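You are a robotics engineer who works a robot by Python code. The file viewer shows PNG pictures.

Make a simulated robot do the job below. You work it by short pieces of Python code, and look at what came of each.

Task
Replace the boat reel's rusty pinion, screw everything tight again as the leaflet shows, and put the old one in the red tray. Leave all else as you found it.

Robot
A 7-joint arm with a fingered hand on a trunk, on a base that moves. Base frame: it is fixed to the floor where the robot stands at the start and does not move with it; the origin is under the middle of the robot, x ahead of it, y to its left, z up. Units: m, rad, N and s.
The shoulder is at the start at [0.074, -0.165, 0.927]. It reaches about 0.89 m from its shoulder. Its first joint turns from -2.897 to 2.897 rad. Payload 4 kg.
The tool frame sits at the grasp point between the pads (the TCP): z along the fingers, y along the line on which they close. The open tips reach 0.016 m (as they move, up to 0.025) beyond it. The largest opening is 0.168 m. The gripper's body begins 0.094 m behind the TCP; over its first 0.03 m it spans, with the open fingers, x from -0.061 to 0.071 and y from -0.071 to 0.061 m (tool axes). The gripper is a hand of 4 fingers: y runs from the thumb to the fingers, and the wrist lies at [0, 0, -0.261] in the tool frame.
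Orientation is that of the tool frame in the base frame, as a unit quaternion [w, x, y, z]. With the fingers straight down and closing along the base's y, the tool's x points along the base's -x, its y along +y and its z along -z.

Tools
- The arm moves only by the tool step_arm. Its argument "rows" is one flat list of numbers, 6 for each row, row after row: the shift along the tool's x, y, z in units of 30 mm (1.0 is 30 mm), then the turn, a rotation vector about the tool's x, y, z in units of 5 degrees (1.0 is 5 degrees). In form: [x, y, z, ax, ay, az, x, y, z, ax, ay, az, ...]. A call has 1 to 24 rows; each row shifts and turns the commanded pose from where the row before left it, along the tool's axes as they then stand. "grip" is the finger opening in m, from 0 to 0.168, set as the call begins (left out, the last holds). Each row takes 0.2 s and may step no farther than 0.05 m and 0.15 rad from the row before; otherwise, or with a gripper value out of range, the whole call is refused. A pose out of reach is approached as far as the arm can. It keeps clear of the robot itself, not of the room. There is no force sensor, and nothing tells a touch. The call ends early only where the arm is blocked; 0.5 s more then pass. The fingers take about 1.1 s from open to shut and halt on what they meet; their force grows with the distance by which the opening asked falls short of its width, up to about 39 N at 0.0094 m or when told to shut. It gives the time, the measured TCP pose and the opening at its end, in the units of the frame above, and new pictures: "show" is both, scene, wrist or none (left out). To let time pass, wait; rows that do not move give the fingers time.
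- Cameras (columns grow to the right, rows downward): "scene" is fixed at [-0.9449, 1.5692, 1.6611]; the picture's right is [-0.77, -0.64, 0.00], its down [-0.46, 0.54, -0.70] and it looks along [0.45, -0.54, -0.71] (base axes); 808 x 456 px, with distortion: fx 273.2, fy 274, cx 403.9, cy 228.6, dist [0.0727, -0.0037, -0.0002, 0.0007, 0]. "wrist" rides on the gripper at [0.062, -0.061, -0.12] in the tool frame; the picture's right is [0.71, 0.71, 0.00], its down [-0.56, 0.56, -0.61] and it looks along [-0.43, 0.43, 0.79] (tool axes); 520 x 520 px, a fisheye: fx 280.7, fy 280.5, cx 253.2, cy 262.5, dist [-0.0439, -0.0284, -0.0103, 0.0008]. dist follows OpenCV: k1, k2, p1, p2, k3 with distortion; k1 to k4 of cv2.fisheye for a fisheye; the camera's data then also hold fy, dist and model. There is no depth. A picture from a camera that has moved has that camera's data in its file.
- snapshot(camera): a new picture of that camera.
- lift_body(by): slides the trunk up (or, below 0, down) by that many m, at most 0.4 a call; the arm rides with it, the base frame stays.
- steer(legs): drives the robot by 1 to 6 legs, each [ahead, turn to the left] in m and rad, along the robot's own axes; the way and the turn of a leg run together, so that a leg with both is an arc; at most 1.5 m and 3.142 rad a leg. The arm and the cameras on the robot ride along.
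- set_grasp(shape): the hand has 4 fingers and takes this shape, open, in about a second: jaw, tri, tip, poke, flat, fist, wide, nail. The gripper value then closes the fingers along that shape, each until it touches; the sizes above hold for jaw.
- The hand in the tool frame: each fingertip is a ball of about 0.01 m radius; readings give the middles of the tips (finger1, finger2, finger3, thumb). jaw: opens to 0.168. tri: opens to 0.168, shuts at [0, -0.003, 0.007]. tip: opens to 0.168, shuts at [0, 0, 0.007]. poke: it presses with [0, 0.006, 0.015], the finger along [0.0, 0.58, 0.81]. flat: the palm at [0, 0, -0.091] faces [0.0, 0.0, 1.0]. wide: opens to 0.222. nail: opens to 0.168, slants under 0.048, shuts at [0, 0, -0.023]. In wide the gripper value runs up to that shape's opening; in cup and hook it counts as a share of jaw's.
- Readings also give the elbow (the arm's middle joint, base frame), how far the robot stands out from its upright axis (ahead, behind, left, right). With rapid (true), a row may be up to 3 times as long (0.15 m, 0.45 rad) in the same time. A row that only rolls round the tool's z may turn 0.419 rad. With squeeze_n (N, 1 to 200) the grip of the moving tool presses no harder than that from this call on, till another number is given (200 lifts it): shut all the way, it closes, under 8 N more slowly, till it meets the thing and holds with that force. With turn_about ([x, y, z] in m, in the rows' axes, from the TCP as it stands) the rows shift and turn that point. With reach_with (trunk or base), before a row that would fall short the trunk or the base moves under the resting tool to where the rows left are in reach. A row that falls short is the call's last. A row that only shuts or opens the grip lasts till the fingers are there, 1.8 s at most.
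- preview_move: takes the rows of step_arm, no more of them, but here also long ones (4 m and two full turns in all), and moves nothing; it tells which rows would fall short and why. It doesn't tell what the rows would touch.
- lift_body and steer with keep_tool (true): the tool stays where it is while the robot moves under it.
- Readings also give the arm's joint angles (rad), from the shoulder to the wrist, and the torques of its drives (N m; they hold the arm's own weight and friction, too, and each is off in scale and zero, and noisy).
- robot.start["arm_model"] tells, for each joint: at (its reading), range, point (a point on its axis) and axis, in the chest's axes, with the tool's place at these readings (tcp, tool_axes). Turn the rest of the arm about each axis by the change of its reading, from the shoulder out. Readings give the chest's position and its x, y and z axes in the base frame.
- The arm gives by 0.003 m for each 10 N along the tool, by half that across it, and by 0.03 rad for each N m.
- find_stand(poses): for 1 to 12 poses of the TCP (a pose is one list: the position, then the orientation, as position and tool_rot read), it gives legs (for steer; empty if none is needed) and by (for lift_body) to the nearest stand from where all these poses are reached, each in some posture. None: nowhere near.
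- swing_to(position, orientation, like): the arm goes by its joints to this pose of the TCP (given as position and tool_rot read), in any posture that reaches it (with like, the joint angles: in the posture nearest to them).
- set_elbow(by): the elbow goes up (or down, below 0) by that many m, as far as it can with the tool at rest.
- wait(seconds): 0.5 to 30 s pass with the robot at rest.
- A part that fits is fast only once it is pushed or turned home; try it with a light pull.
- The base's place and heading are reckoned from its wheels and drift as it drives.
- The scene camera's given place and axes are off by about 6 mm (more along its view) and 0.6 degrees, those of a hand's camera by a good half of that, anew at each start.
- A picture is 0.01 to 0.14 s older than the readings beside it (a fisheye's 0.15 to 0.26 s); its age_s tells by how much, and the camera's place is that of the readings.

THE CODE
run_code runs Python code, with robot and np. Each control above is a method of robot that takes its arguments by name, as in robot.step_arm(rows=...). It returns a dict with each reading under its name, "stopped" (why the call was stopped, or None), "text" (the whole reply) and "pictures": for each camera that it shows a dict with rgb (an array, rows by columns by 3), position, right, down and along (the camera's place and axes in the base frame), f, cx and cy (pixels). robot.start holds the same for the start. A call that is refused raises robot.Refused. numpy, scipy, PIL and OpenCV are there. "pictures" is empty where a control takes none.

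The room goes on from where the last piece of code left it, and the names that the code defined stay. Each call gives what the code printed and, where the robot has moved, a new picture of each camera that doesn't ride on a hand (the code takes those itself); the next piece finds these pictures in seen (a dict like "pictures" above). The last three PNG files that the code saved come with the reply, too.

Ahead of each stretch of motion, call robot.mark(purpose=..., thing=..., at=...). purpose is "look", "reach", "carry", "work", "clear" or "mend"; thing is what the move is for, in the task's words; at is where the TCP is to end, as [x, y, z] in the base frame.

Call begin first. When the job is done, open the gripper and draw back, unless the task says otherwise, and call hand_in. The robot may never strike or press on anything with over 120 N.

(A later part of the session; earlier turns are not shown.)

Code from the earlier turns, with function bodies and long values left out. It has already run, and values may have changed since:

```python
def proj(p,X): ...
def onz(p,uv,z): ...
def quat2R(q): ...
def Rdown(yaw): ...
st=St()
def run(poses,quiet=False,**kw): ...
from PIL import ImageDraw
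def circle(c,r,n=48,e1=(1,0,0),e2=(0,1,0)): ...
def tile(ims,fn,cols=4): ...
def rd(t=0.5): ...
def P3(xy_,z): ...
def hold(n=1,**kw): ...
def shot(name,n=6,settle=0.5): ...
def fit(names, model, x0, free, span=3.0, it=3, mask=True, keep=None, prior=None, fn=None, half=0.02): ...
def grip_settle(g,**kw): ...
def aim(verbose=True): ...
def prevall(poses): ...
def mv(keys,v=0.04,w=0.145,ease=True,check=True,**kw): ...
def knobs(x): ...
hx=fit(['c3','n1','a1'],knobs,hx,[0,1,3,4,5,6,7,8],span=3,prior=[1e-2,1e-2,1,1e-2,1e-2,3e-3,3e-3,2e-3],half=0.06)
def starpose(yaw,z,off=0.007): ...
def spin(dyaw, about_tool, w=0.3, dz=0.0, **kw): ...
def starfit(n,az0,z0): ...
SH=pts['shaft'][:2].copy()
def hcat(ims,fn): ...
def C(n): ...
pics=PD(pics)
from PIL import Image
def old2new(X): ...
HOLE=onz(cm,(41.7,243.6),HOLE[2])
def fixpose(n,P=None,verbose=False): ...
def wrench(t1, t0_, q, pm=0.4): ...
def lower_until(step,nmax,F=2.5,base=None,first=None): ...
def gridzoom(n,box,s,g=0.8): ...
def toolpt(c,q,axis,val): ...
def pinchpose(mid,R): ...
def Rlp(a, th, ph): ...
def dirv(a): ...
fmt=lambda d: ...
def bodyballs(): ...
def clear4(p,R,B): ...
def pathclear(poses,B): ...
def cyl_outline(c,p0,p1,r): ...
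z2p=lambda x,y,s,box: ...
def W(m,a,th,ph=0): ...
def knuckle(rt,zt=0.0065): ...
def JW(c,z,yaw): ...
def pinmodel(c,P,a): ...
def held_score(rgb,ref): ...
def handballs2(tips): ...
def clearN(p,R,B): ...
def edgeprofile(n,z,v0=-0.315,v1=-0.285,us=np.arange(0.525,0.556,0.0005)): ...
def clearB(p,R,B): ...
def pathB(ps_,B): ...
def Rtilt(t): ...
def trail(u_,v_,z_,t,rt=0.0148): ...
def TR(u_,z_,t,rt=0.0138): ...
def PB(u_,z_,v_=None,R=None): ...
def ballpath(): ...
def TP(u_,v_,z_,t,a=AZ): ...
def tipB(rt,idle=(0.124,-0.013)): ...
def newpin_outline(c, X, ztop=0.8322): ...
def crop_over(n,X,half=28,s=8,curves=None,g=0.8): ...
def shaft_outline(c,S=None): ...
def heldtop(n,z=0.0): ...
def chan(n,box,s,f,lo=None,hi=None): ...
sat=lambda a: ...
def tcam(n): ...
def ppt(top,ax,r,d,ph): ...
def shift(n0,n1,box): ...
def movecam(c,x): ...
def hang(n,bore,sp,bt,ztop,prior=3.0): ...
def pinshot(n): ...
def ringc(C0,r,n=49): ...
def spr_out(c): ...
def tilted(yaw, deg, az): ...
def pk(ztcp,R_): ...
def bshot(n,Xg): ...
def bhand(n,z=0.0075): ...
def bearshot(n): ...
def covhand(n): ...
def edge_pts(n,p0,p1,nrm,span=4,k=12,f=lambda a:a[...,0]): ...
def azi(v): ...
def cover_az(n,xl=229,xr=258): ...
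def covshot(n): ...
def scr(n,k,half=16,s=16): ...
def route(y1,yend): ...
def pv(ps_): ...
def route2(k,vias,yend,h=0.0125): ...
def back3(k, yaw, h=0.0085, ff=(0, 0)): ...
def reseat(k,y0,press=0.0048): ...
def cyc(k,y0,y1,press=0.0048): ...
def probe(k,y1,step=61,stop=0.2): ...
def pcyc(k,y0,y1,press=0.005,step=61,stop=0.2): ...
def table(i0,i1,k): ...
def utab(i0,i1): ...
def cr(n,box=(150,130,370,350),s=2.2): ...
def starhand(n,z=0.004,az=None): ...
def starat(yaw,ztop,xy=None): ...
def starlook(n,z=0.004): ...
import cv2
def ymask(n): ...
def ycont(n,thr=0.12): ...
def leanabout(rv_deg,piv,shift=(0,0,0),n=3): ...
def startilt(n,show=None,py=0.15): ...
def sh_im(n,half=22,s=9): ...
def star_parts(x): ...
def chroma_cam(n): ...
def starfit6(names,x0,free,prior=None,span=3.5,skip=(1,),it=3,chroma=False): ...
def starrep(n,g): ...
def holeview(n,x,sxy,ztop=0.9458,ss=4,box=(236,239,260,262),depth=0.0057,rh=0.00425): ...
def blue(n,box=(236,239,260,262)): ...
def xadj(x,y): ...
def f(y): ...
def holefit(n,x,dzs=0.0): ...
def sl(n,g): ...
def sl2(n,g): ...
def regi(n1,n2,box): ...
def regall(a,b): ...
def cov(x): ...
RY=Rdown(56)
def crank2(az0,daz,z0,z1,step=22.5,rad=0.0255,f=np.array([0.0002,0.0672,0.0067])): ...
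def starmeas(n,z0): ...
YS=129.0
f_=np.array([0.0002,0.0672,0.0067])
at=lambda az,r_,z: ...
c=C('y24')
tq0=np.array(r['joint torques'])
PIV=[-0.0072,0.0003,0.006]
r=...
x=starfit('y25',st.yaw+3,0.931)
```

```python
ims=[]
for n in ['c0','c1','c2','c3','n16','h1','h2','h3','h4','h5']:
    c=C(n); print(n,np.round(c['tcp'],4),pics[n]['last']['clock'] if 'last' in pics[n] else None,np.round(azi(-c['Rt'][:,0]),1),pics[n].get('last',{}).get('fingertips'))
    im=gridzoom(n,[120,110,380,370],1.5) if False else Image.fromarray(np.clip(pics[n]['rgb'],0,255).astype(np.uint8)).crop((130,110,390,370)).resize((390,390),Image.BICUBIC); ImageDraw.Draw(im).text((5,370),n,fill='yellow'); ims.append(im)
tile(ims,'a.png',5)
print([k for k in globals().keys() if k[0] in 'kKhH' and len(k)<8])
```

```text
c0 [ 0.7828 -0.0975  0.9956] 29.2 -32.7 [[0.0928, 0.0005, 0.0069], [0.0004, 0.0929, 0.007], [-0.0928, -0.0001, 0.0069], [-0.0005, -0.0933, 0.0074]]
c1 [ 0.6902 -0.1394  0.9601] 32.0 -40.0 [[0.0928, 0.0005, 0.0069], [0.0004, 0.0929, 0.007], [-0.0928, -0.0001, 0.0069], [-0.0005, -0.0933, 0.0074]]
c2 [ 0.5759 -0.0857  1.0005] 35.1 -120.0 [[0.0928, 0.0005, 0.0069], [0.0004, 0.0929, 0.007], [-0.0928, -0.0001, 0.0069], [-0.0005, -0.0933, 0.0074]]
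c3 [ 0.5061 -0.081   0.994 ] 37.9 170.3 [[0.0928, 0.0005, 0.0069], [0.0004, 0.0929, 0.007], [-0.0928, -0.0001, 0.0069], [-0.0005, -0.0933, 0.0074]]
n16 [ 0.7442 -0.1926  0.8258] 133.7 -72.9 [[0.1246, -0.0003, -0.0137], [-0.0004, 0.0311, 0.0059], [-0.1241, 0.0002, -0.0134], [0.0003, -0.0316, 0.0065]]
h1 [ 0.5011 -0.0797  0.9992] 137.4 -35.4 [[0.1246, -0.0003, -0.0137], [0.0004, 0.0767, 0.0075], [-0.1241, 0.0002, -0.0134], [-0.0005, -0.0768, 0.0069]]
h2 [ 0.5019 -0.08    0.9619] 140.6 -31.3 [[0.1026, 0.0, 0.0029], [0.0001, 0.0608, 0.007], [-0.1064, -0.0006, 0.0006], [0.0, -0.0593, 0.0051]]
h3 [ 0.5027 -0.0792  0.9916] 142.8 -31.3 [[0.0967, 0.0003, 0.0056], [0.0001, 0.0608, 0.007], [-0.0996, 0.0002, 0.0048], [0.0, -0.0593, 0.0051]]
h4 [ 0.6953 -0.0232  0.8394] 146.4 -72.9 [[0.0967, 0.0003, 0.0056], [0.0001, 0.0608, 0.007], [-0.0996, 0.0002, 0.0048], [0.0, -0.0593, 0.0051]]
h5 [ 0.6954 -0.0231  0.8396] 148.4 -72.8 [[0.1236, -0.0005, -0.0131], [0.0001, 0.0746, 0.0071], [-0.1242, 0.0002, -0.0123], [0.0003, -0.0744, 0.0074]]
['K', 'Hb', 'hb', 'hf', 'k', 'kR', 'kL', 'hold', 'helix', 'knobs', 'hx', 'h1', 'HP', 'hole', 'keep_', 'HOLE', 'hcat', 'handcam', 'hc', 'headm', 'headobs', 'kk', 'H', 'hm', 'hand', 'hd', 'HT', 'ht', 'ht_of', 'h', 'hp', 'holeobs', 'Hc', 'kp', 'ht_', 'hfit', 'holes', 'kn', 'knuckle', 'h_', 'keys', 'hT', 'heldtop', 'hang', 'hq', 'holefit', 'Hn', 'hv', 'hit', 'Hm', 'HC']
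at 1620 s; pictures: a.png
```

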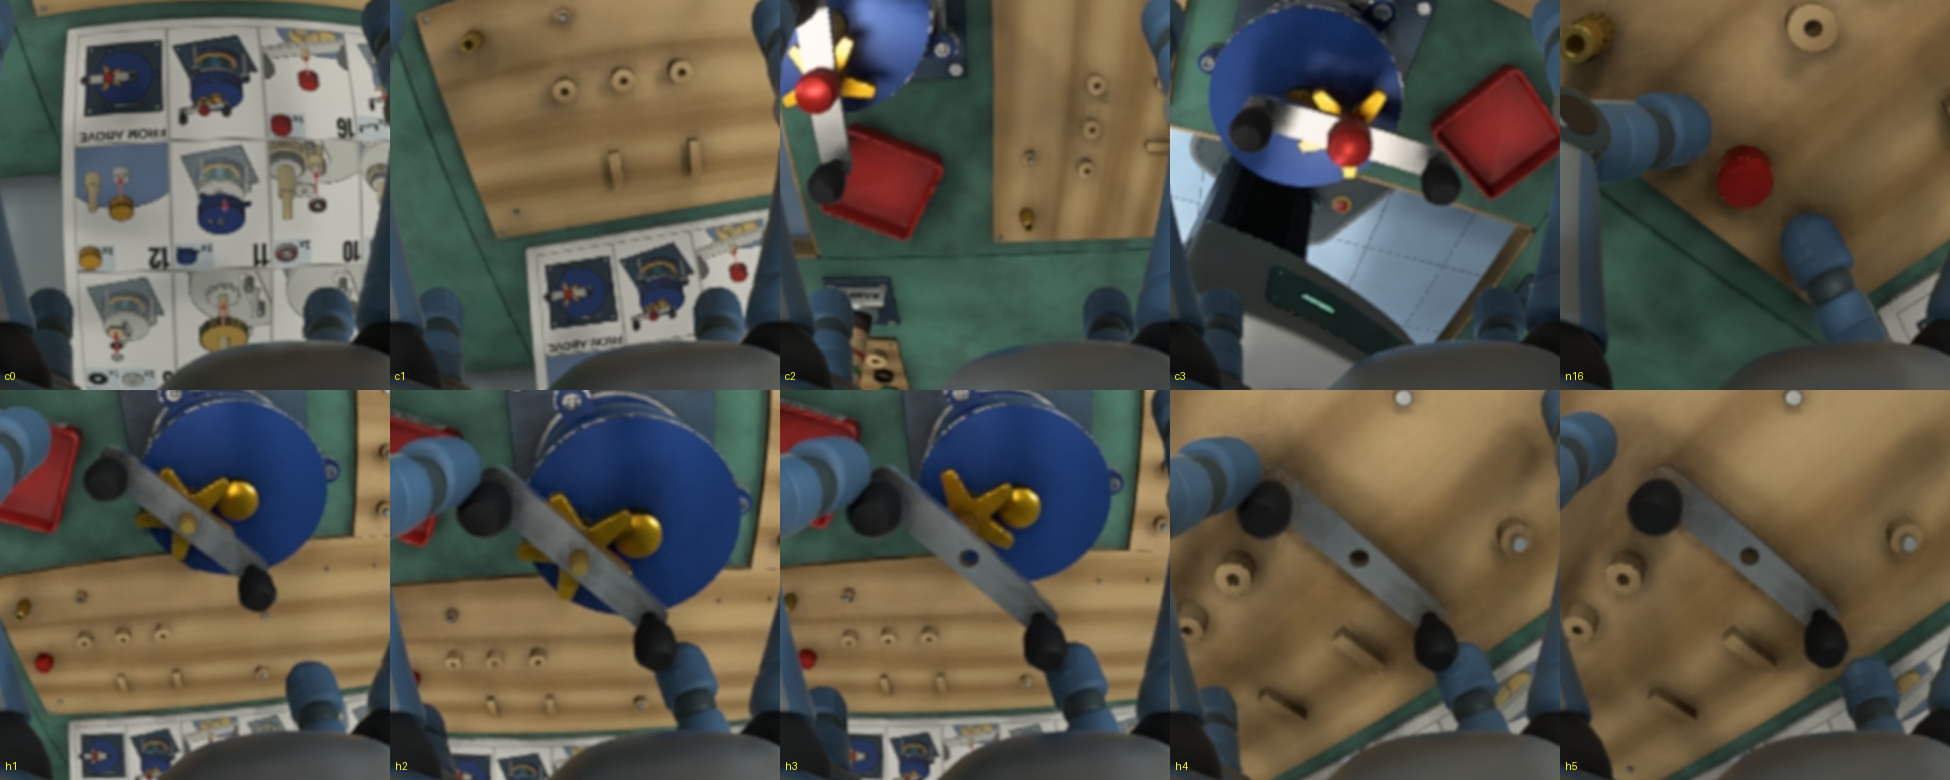

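```python
ims=[]
for n in ['c3']+['n%d'%i for i in range(0,15)]:
    c=C(n); l=pics[n]['last']; print(n,np.round(c['tcp'],4),l['clock'],np.round(azi(-c['Rt'][:,0]),1),l['fingertips'][1],l['joint torques'][6])
    g=np.linspace(-0.07,0.07,300); U,V=np.meshgrid(g,g); X=np.stack([SH[0]-V,SH[1]-U,np.full_like(U,0.9355)],-1).reshape(-1,3); q=proj(c,X).reshape(300,300,2).astype(np.float32)
    im=Image.fromarray(np.clip(cv2.remap(np.asarray(pics[n]['rgb'],np.float32),q[...,0],q[...,1],cv2.INTER_CUBIC),0,255).astype(np.uint8)); ImageDraw.Draw(im).text((5,285),n,fill='yellow'); ims.append(im)
tile(ims,'a.png',6)
```

```text
c3 [ 0.5061 -0.081   0.994 ] 37.9 170.3 [0.0004, 0.0929, 0.007] -0.06
n0 [ 0.5    -0.081   0.9894] 42.6 161.1 [0.0003, 0.0244, 0.0068] 0.0
n1 [ 0.4998 -0.0803  0.9518] 47.7 -126.1 [-0.0004, 0.0262, 0.008] 0.02
n2 [ 0.4997 -0.0799  0.9509] 49.5 -125.0 [0.0001, 0.022, 0.0069] 0.5
n3 [ 0.5029 -0.0829  0.9496] 52.2 -21.4 [-0.0009, 0.0179, 0.0038] -0.07
n4 [ 0.4998 -0.08    0.9533] 54.4 -21.0 [-0.0005, 0.021, 0.0051] 0.0
n5 [ 0.5007 -0.0804  0.9514] 57.7 -126.0 [0.0002, 0.0289, 0.0056] -0.05
n6 [ 0.5026 -0.0801  0.9515] 63.0 9.1 [0.0001, 0.0177, 0.0058] -0.01
n7 [ 0.5018 -0.0794  0.9519] 66.0 126.9 [0.0001, 0.0177, 0.0058] 0.02
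n8 [ 0.5009 -0.078   0.9532] 71.2 -125.9 [-0.0002, 0.0282, 0.0065] 0.05
n9 [ 0.5014 -0.0781  0.9514] 76.3 128.0 [0.0002, 0.0168, 0.0046] 0.01
n10 [ 0.502  -0.0808  0.9529] 82.0 -137.8 [0.0005, 0.0277, 0.0071] 0.01
n11 [ 0.5015 -0.079   0.9528] 89.0 128.5 [-0.0003, 0.0155, 0.006] -0.02
n12 [ 0.5014 -0.0791  0.9541] 121.4 128.3 [0.0, 0.0161, 0.0059] 0.04
n13 [ 0.5016 -0.0804  0.9584] 122.6 128.2 [0.0, 0.0161, 0.0059] 0.01
n14 [ 0.7452 -0.1915  0.844 ] 129.7 -72.1 [0.0, 0.0161, 0.0059] -0.01
at 1620 s; pictures: a.png
```

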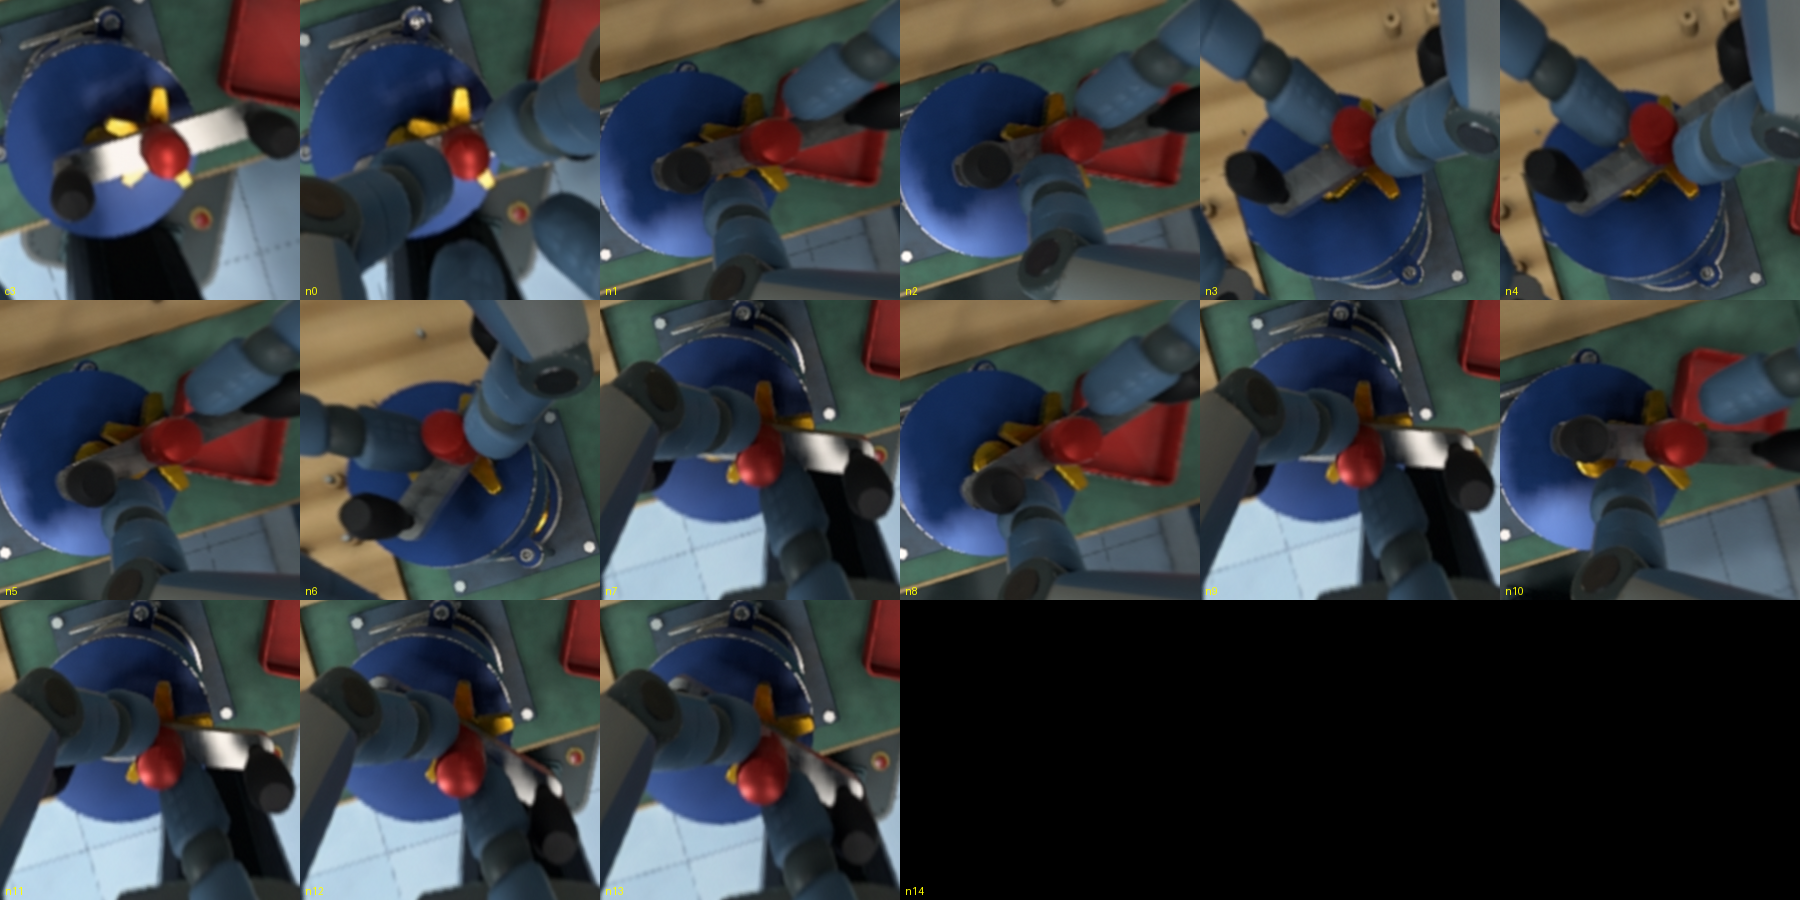

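```python
CRK=old2new(np.array([0.6955,-0.0222,0.8385])); print(CRK,HOLE)
robot.mark(purpose='clear',thing='star',at=[0.504,-0.079,0.975])
aim(True)
r=hold(grip=0.048,quiet=True); print(r['fingertips'],r['joint torques'])
r=mv([(st.p+[0,0,0.02],st.yaw)],v=0.012,quiet=True)
robot.mark(purpose='reach',thing='crank',at=[float(v) for v in np.round(CRK,4)])
r=mv([(np.array([0.515,-0.075,0.98]),112),(np.array([0.65,-0.03,0.975]),108),(P3(CRK[:2],0.93),107.2),(P3(CRK[:2],0.872),107.2,0.025)],v=0.035,grip=0.134)
shot('z1'); fixpose('z1',verbose=True); Image.fromarray(np.clip(pics['z1']['rgb'],0,255).astype(np.uint8)).resize((1040,1040)).save('a.png')
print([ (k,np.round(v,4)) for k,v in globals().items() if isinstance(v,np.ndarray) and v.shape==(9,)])
```

```text
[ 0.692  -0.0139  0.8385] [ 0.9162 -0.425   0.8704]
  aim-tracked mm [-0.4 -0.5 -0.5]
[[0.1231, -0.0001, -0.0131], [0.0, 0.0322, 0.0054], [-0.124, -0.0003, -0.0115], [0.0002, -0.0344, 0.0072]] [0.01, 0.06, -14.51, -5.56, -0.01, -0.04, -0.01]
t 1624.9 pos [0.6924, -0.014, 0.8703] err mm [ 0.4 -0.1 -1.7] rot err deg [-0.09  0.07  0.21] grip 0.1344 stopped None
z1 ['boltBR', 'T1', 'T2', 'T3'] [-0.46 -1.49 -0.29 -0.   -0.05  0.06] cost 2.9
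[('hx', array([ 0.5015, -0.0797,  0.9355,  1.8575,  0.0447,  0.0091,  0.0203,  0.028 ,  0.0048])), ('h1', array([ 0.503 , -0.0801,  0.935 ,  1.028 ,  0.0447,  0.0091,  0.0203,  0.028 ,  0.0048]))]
at 1625 s; pictures: scene, a.png
```

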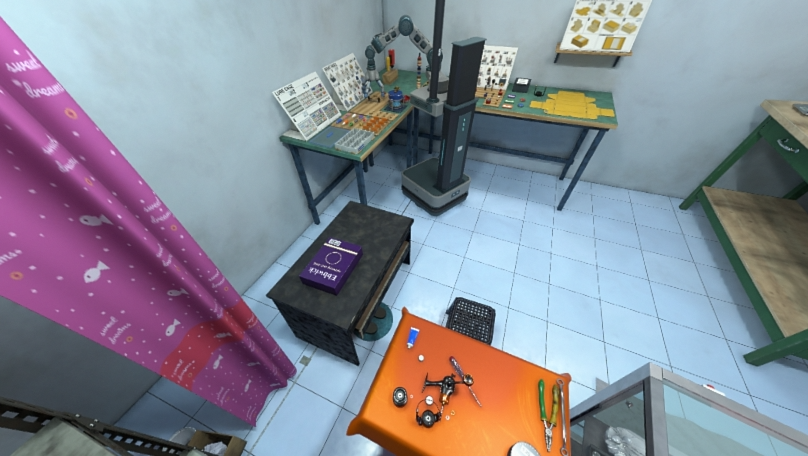

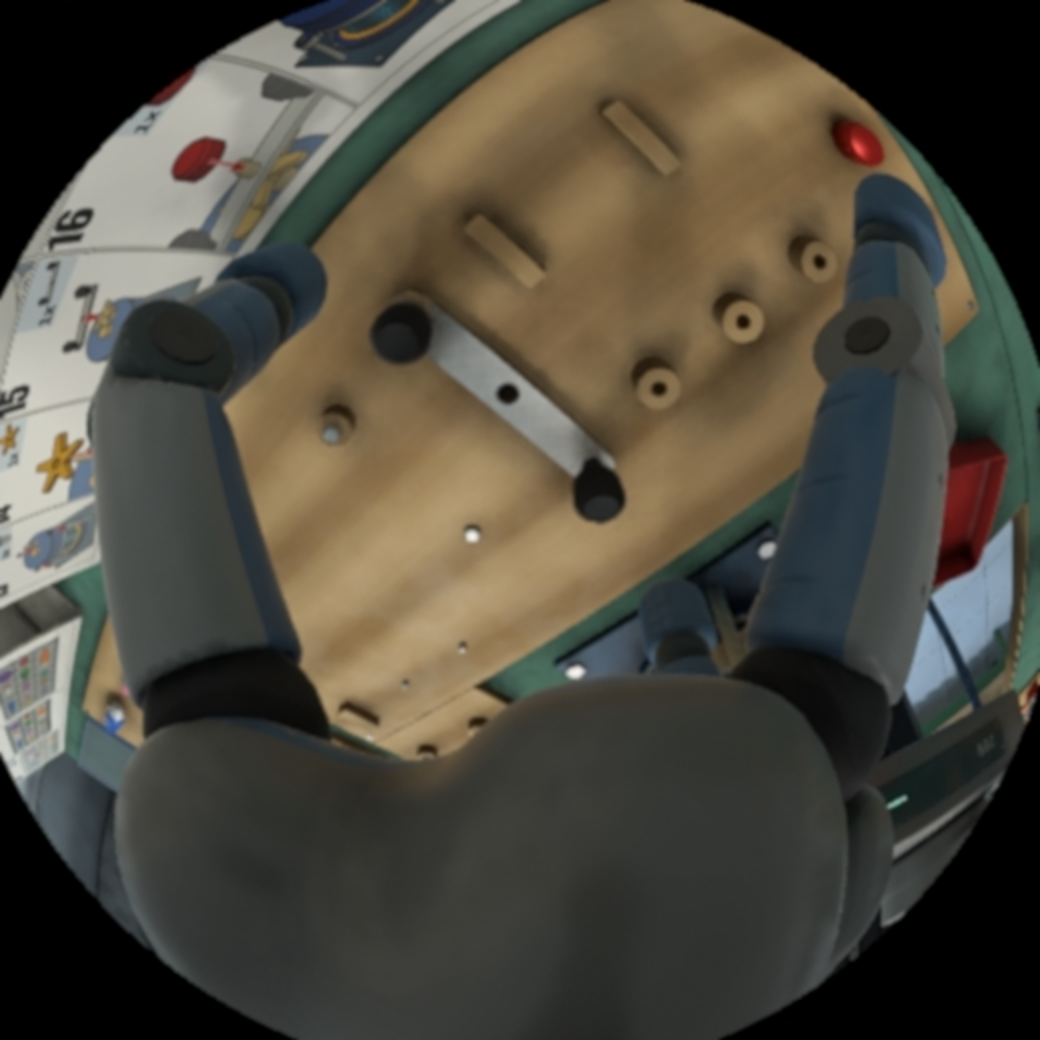

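```python
def crankm(x):
    return knobs(x)+[circle((x[0],x[1],x[2]),0.0042)]
x0=hx.copy(); x0[:3]=[0.692,-0.0139,0.812]; x0[3]=np.radians(17.2)
xk=fit(['z1'],crankm,x0,[0,1,2,3],half=0.065,span=4); print(np.round(xk,4),np.degrees(xk[3]),fit.rms); fit.ims[0].resize((920,920)).save('a.png')
c=C('z1'); print(c['tcp'],st.p,'in tool',np.round((xk[:3]-c['tcp'])@c['Rt']*1000,1),st.last['fingertips'])
for n in ['h2','h3','h4']:
    c=C(n); x0=hx.copy(); x0[:3]=c['tcp']+c['Rt']@[0,0,0.027]; x0[3]=np.radians(azi(c['Rt'][:,1])); x=fit([n],crankm,x0,[0,1,2,3],half=0.065,span=4); print(n,np.round((x[:3]-c['tcp'])@c['Rt']*1000,1),fit.rms)
```

```text
[ 0.6917 -0.0149  0.8103  0.3295  0.0447  0.0091  0.0203  0.028   0.0048] 18.87662710316959 0.3869318384042799
[ 0.6914 -0.0156  0.8704] [ 0.692  -0.0139  0.872 ] in tool [-0.7 -0.4 60.1] [[0.1237, 0.0001, -0.012], [0.0005, 0.0763, 0.0068], [-0.1244, 0.0002, -0.0134], [-0.0001, -0.0769, 0.0072]]
h2 [-1.9  2.3 29.7] 0.3724795803587355
h3 [-1.9  2.2 29.3] 0.341826373497355
h4 [-2.6  2.9 30.4] 0.2596186810324852
at 1625 s; pictures: a.png
```

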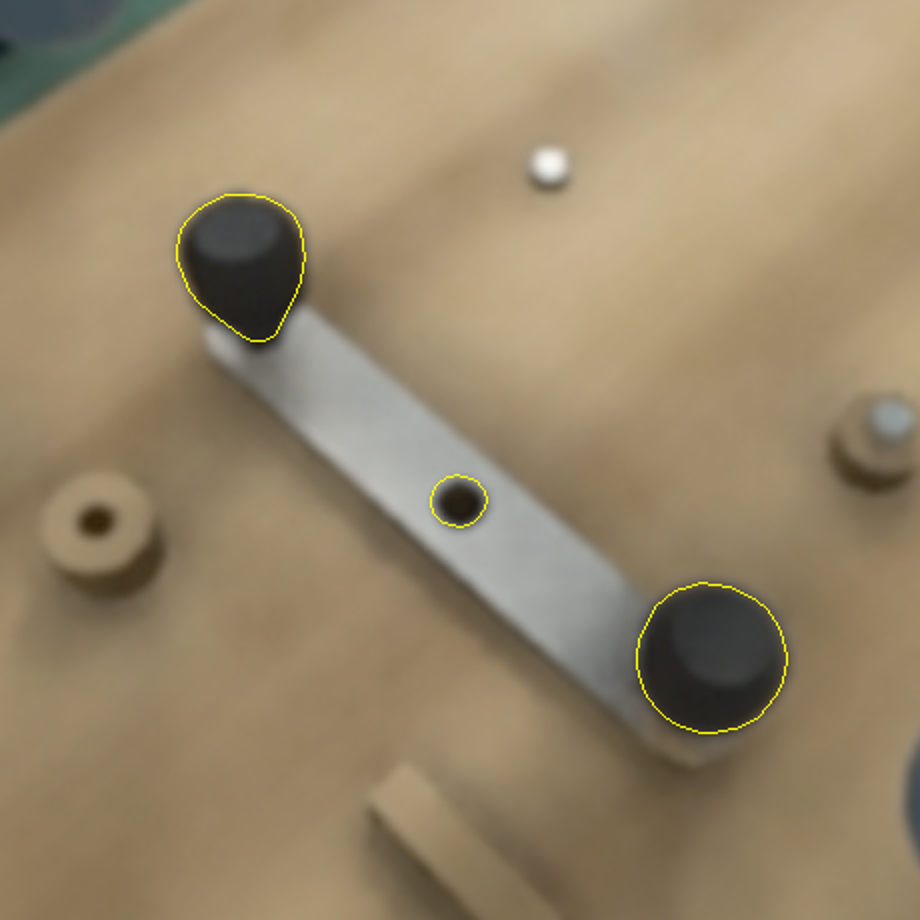

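```python
aim(True)
r=mv([(st.p+[0.0005,0.0003,0]*np.array(1.0)+np.array([0,0,0.8387-st.p[2]]),108.7)],v=0.01)
shot('z2'); fixpose('z2',verbose=True); c=C('z2')
x0=xk.copy(); x0[2]=0.8115; x=fit(['z2'],crankm,x0,[0,1,3],half=0.065,span=4); print(np.round(x[:3],4),np.degrees(x[3])-azi(-c['Rt'][:,1]),fit.rms,'in tool',np.round((x[:3]-c['tcp'])@c['Rt']*1000,1),c['tcp'])
x=fit(['z1','z2'],crankm,x0,[0,1,2,3,4],half=0.065,span=4); print(np.round(x[:5],4),np.degrees(x[3])-azi(-c['Rt'][:,1]),fit.rms,'in tool',np.round((x[:3]-c['tcp'])@c['Rt']*1000,1)); hcat(fit.ims,'a.png'); xk=x; print(st.last['fingertips'])
```

```text
aim-tracked mm [-0.  -0.5 -0.4]
t 1626.8 pos [0.6928, -0.0139, 0.8382] err mm [ 0.3 -0.3 -0.5] rot err deg [-0.32 -0.05 -0.15] grip 0.1344 stopped None
z2 ['T2', 'T3'] [ 0.06 -0.81 -0.19 -0.01 -0.01 -0.02] cost 0.8
[ 0.6919 -0.0148  0.8115] 0.5284804709901607 0.40264150388048847 in tool [-0.2  0.2 26.6] [ 0.6921 -0.0147  0.8381]
[ 0.6946 -0.0162  0.8158  0.3318  0.0429] 0.5091115490822418 0.38693948030442016 in tool [ 2.1 -1.9 22.2]
[[0.1237, 0.0001, -0.012], [0.0005, 0.0763, 0.0068], [-0.1244, 0.0002, -0.0134], [-0.0001, -0.0769, 0.0072]]
at 1627 s; pictures: scene, a.png
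```

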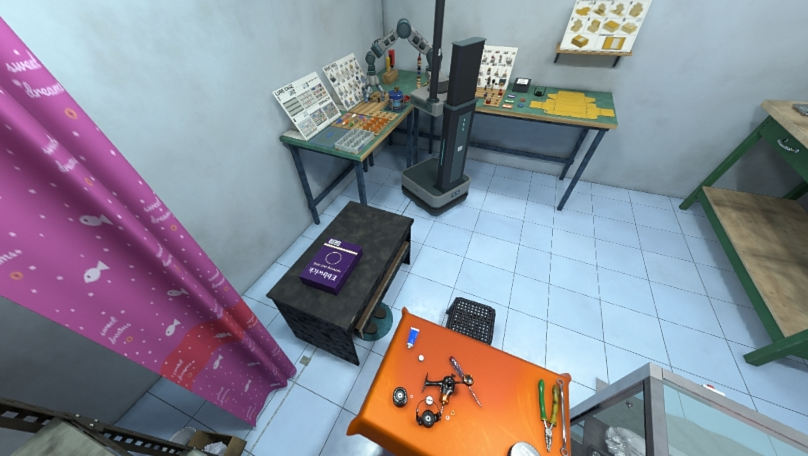

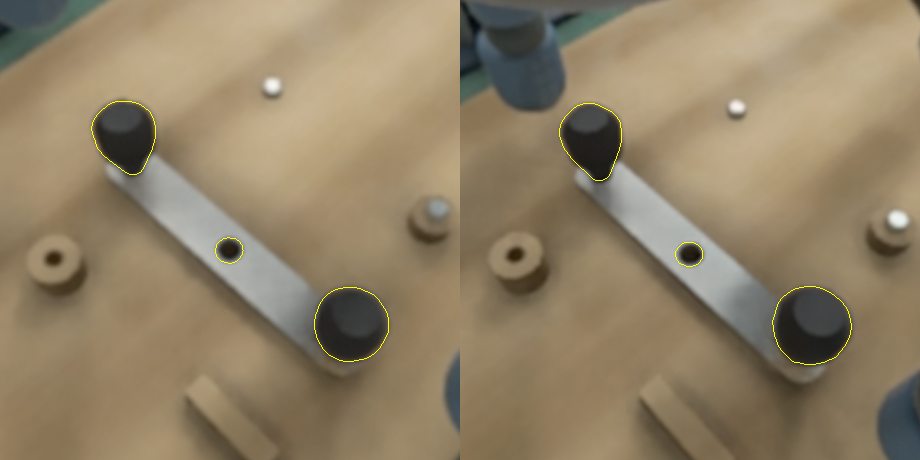

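```python
r=grip_settle(0.095,squeeze_n=14); print(r['fingertips'],r['grip_width'],r['joint torques'])
shot('z3'); fixpose('z3',verbose=True); c=C('z3')
x0=hx.copy(); x0[:3]=[0.6919,-0.0148,0.8115]; x0[3]=xk[3]; x=fit(['z3'],crankm,x0,[0,1,3],half=0.07,span=4); print(np.round(x[:3],4),np.degrees(x[3])-azi(-c['Rt'][:,1]),fit.rms,'in tool',np.round((x[:3]-c['tcp'])@c['Rt']*1000,1),c['tcp']); fit.ims[0].resize((920,920)).save('a.png')
```

```text
[[0.1046, -0.0002, 0.0017], [-0.0009, 0.061, 0.0069], [-0.1052, -0.0001, 0.0014], [0.0004, -0.0579, 0.0062]] 0.1007 [0.13, -0.06, -24.19, -5.38, -0.02, -0.05, -0.02]
z3 ['T2', 'T3'] [ 0.1  -0.85 -0.04 -0.02 -0.01 -0.02] cost 0.9
[ 0.6901 -0.0158  0.8115] 0.49880190382705436 0.5584444974317648 in tool [ 0.1  2.3 26.5] [ 0.6922 -0.0148  0.838 ]
at 1630 s; pictures: scene, a.png
```

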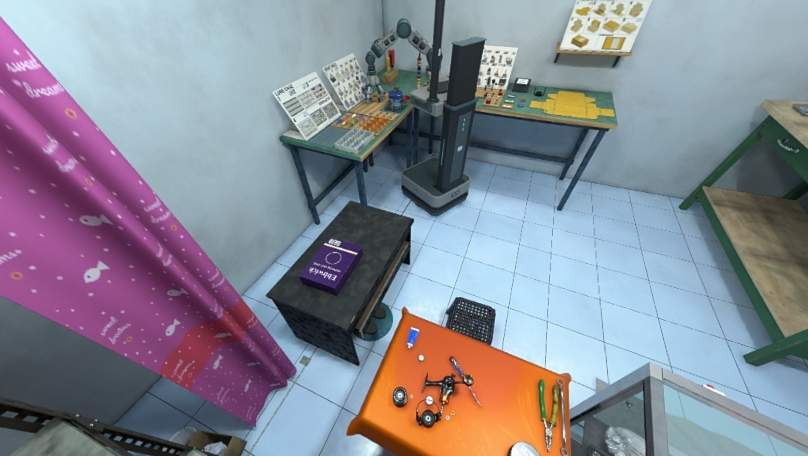

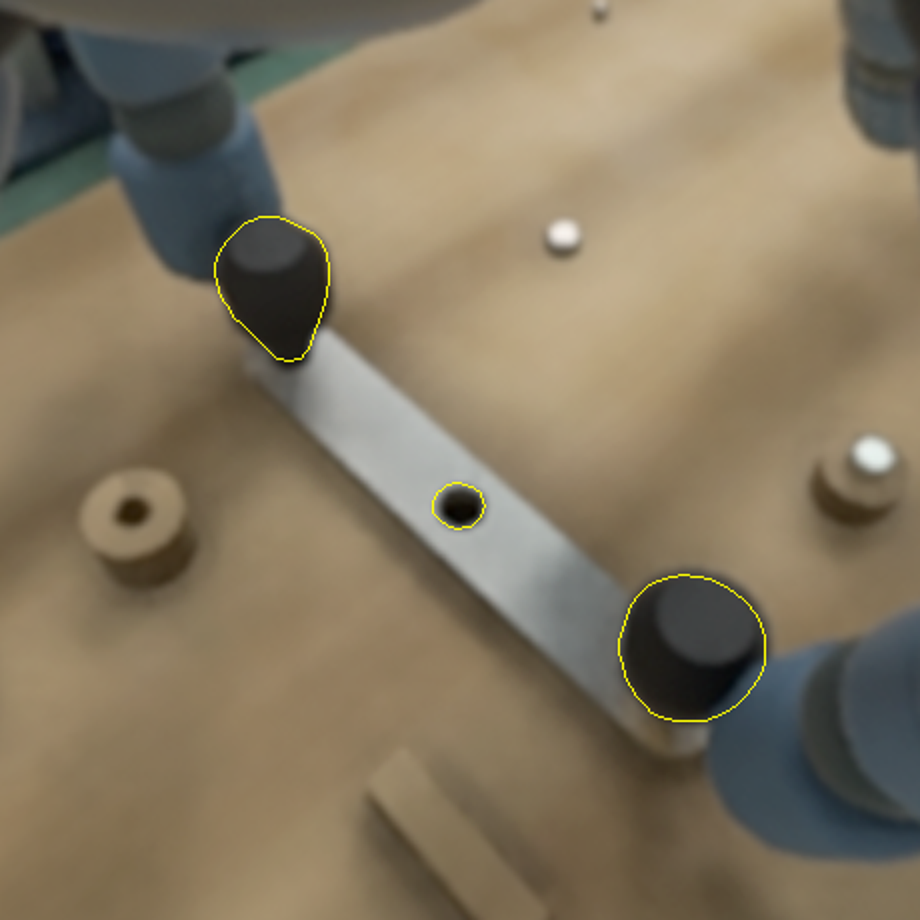

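```python
YK=16.0; hT_=np.array([0.0004,0.002,0.026]); SHn=np.array([0.4998,-0.0738])
pK=P3(SHn,0)-Rdown(YK)@np.array([hT_[0],hT_[1],0]); print(pK)
robot.mark(purpose='carry',thing='crank',at=[float(pK[0]),float(pK[1]),0.962])
aim(True)
r=mv([(st.p+[0,0,0.02],108.7,0.012),(np.array([0.68,-0.02,0.96]),85),(np.array([0.63,-0.035,1.003]),62),(P3(pK[:2]+[0.015,0.004],1.005),20),(P3(pK[:2],0.998),YK,0.008)],v=0.03)
shot('z4'); fixpose('z4',verbose=True); c=C('z4'); print(c['tcp'],st.p,st.last['fingertips'])
x0=hx.copy(); x0[:3]=c['tcp']+c['Rt']@[0.0001,0.0023,0.0265]; x0[3]=np.radians(azi(-c['Rt'][:,1])); x=fit(['z4'],crankm,x0,[0,1,3],half=0.07,span=4); print(np.round(x[:3],4),np.degrees(x[3])-azi(-c['Rt'][:,1]),fit.rms,'in tool',np.round((x[:3]-c['tcp'])@c['Rt']*1000,1)); fit.ims[0].resize((920,920)).save('a.png')
crop_over('z4',x[:3],half=40,s=10,curves=lambda c:[ringc(P3(SHn,0.9458),0.0035),ringc(P3(SHn,0.931),0.004)]).save('b.png')
hcat([gridzoom(n,[232,205,268,241],14) for n in['z3','z4']],'c.png')
```

```text
[ 0.5007 -0.0756  0.    ]
  aim-tracked mm [ 0.  -1.  -0.1]
t 1633.7 pos [0.5008, -0.0756, 0.9987] err mm [0.1 0.  0.7] rot err deg [-0.47  0.05  0.1 ] grip 0.1006 stopped None
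z4 ['boltFL', 'boltFR', 'T3'] [ 0.72 -0.89 -0.32 -0.01 -0.01  0.05] cost 0.7
[ 0.5013 -0.0761  0.9982] [ 0.5007 -0.0756  0.998 ] [[0.0968, 0.0003, 0.0048], [-0.0009, 0.061, 0.0069], [-0.0969, 0.0003, 0.0045], [0.0004, -0.0579, 0.0062]]
[ 0.5006 -0.0741  0.9717] 0.9230235048828916 0.7330573647933534 in tool [ 0.   2.3 26.5]
at 1634 s; pictures: scene, a.png, b.png, c.png
```

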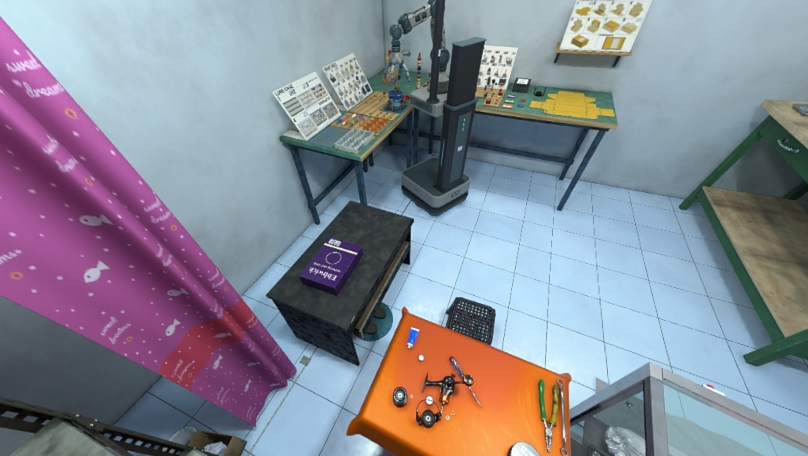

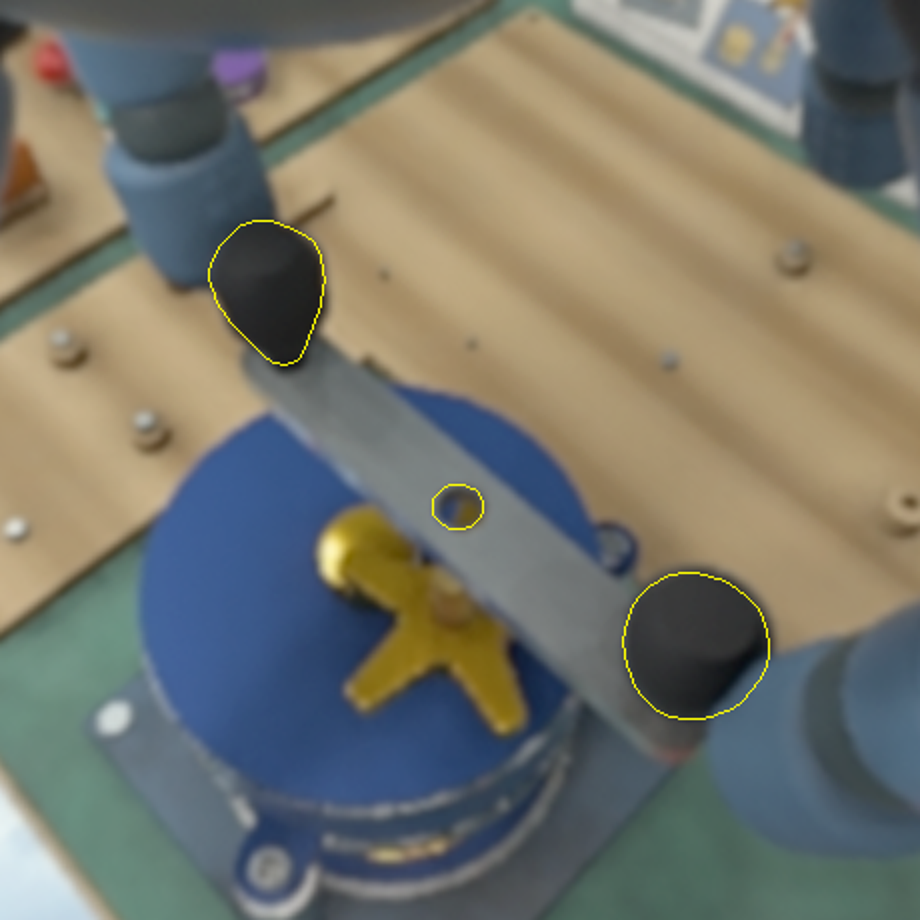

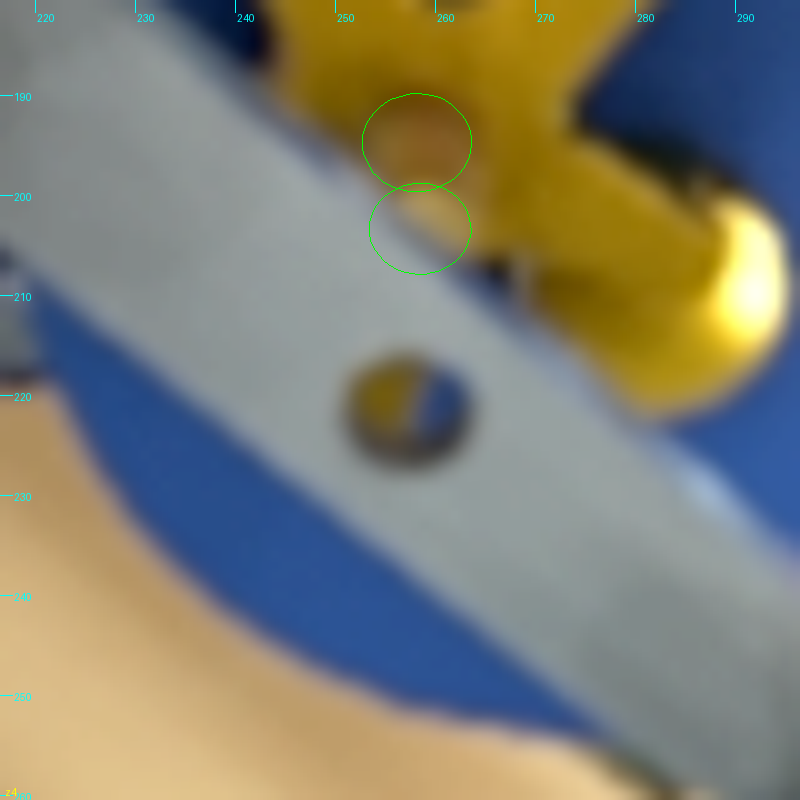

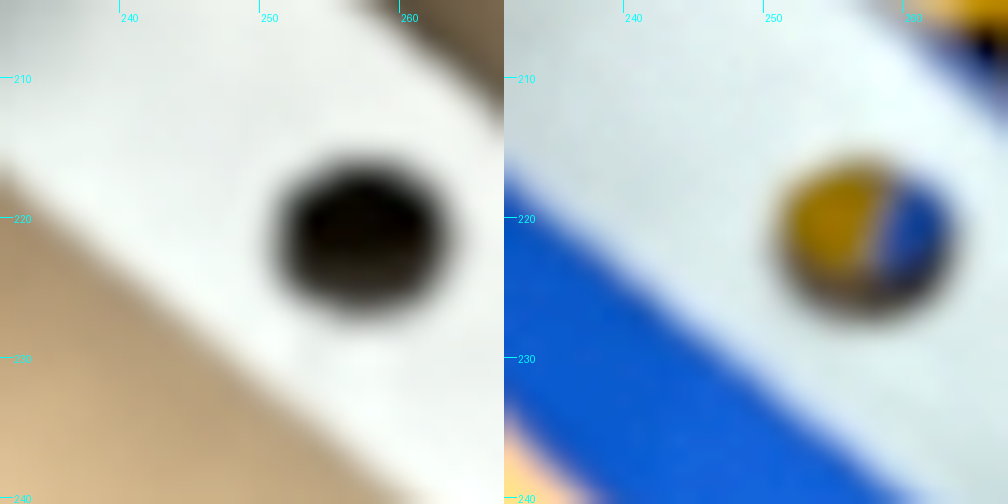

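```python
c=C('z4')
tb=toolpt(c,np.array([257.4,219.0]),2,0.0308); tt=toolpt(c,np.array([257.3,221.6]),2,0.0275); print(tb,tt)
hb_=c['tcp']+c['Rt']@tb; sh_=onz(c,np.array([259.0,203.3]),0.9458); print(hb_,sh_)
d=np.r_[(sh_.ravel()[:2]+SHn)/2-hb_[:2],0.9475-hb_[2]]; print(d)
aim(True); p0=st.p.copy()
r=run([(p0+np.r_[d[:2]*min(1,2*s),d[2]*s],st.R) for s in(0.12,0.32,0.52,0.7,0.85,0.95,1.0)])
def kl(n):
    shot(n); fixpose(n,verbose=True); c=C(n); hb=c['tcp']+c['Rt']@tb; r=st.last
    print('tcp',c['tcp'],'cmd',st.p,'hole bottom',hb,'shaft-hole',np.round((SHn-hb[:2])*1000,1),wrench(r['joint torques'],tq0,r['joint angles'],pm=0.15)[0])
    hcat([crop_over(n,hb,half=18,s=16,curves=lambda c:[ringc(P3(SHn,0.9458),0.0035),ringc(hb,0.0042)]),crop_over(n,hb,half=18,s=16),crop_over(n,hb,half=96,s=3)],'a.png')
rd(0.5); tq0=np.array(st.last['joint torques']); kl('z5')
```

```text
[-0.0004  0.0024  0.0308] [-0.0004  0.0023  0.0275]
[ 0.5009 -0.0739  0.9674] [ 0.4995 -0.0737  0.9458]
[-0.0013  0.0002 -0.0199]
  aim-tracked mm [-0.1  0.4 -0.2]
t 1635.9 pos [0.4997, -0.0737, 0.9782] err mm [0.3 1.8 0.1] rot err deg [-0.47  0.05  0.21] grip 0.1006 stopped None
z5 ['boltFL', 'boltFR', 'T3'] [ 0.51 -1.76  0.16 -0.01 -0.02  0.04] cost 0.9
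tcp [ 0.5005 -0.0758  0.9784] cmd [ 0.4994 -0.0755  0.9781] hole bottom [ 0.5001 -0.0737  0.9476] shaft-hole [-0.3 -0.1] [-0.04  0.33 -0.29 -0.07  0.02 -0.01]
at 1637 s; pictures: scene, a.png
```

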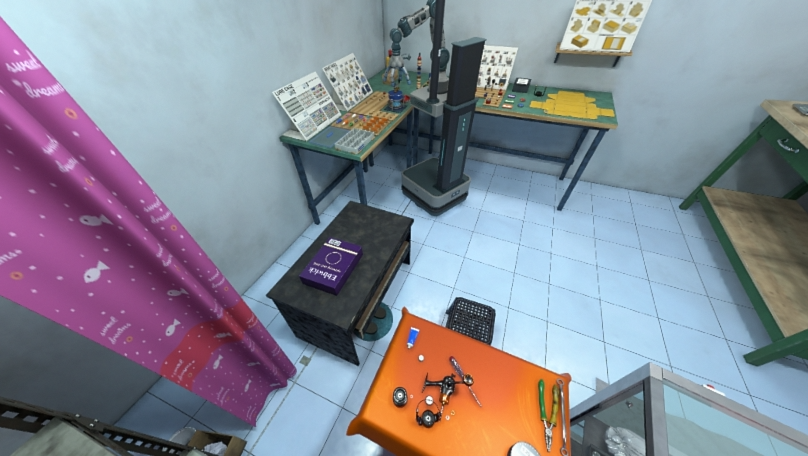

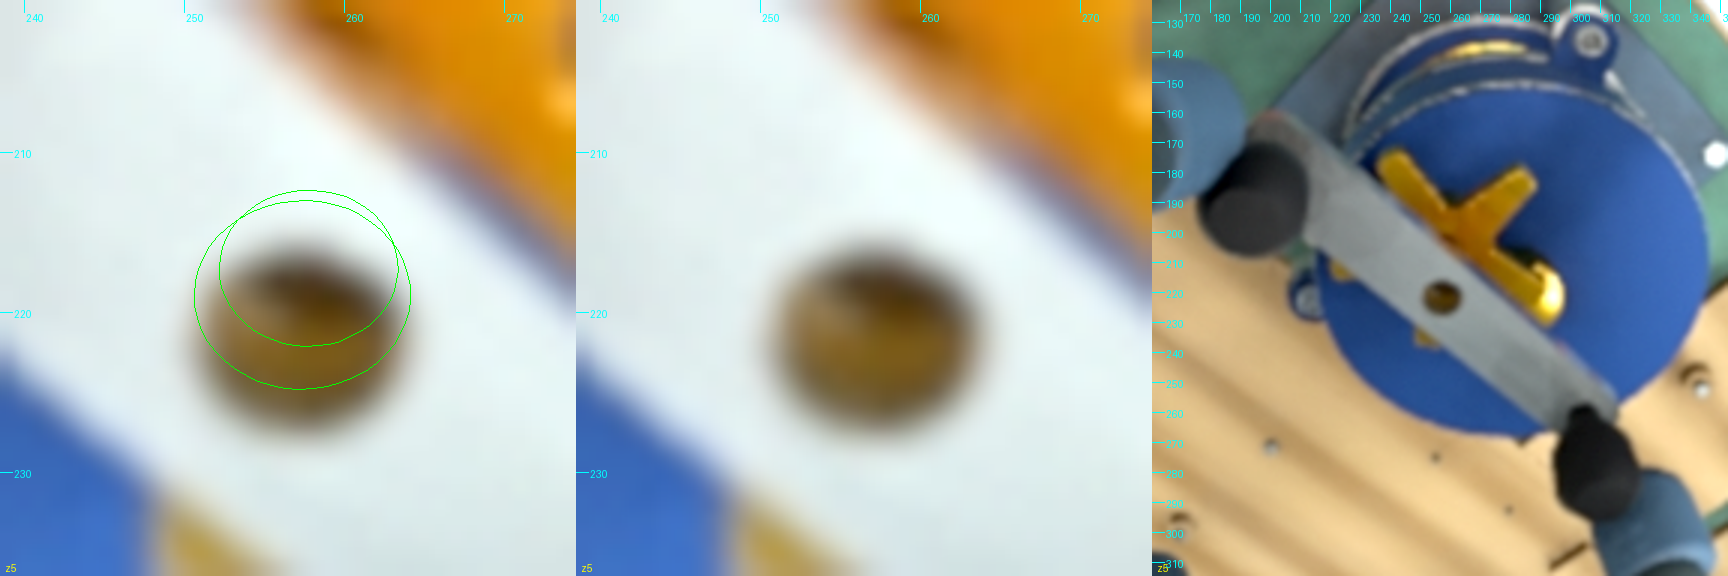

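```python
p0=st.p.copy()
r=run([(p0+[-0.0001,-0.0001,-0.0008*k],st.R) for k in range(1,5)])
kl('z6')
```

```text
t 1638.0 pos [0.4989, -0.0755, 0.9745] err mm [-0.4  0.1 -0.4] rot err deg [-0.37  0.18  0.21] grip 0.1006 stopped None
z6 ['boltFL', 'boltFR', 'T3'] [ 1.37 -0.45 -0.05 -0.   -0.01  0.06] cost 0.9
tcp [ 0.5002 -0.0757  0.9746] cmd [ 0.4993 -0.0756  0.9749] hole bottom [ 0.4998 -0.0735  0.9438] shaft-hole [-0.  -0.3] [ 0.03 -1.24 -0.61  0.16  0.02 -0.01]
at 1638 s; pictures: scene, a.png
```

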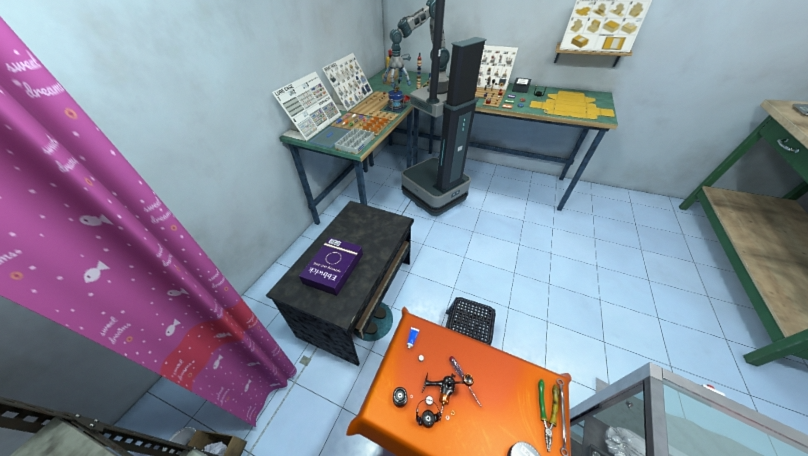

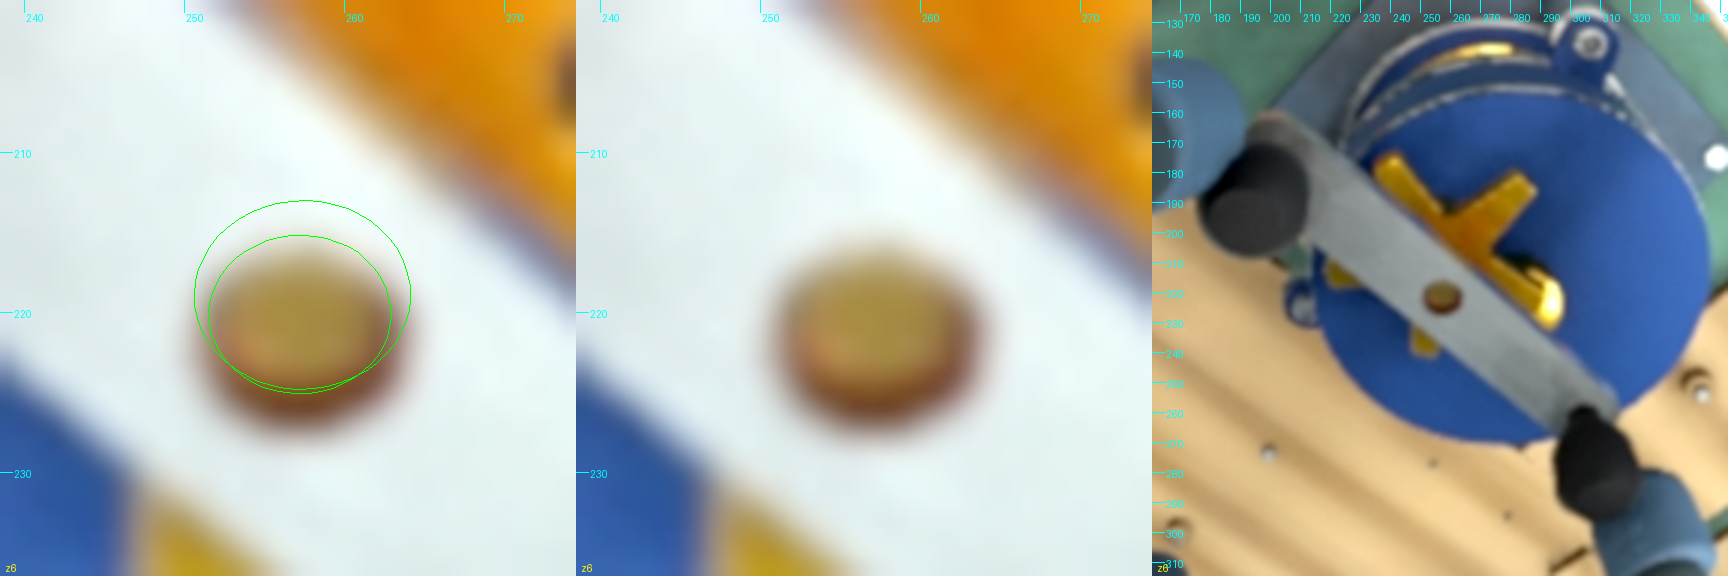

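```python
p0=st.p.copy()
r=run([(p0+[0,0,-0.0115*s],st.R) for s in(0.12,0.3,0.5,0.7,0.87,1.0)]); print(wrench(r['joint torques'],tq0,r['joint angles'],pm=0.15)[0])
lower_until(0.0011,4,F=3,base=tq0)
kl('z7')
```

```text
t 1640.1 pos [0.4993, -0.0751, 0.9637] err mm [-0.   0.5  0.3] rot err deg [-0.37  0.18  0.21] grip 0.1006 stopped None
[ 0.51 -0.8  -1.21 -0.09  0.02 -0.05]
  z cmd 0.9623 meas 0.9611 [-0.08 -0.79 -0.82  0.07 -0.06  0.01]
  z cmd 0.9612 meas 0.9611 [-0.11 -0.63 -0.25  0.07  0.01 -0.01]
  z cmd 0.9601 meas 0.9607 [-0.94 -0.39 -7.1   0.06  0.15 -0.  ]
z7 ['boltFL', 'boltFR'] [ 1.13 -1.25  0.04 -0.   -0.   -0.01] cost 0.4
tcp [ 0.4999 -0.0759  0.9612] cmd [ 0.4993 -0.0756  0.9601] hole bottom [ 0.4995 -0.0736  0.9304] shaft-hole [ 0.3 -0.2] [-1.41 -0.63 -5.83  0.01  0.01 -0.  ]
at 1642 s; pictures: scene, a.png
```

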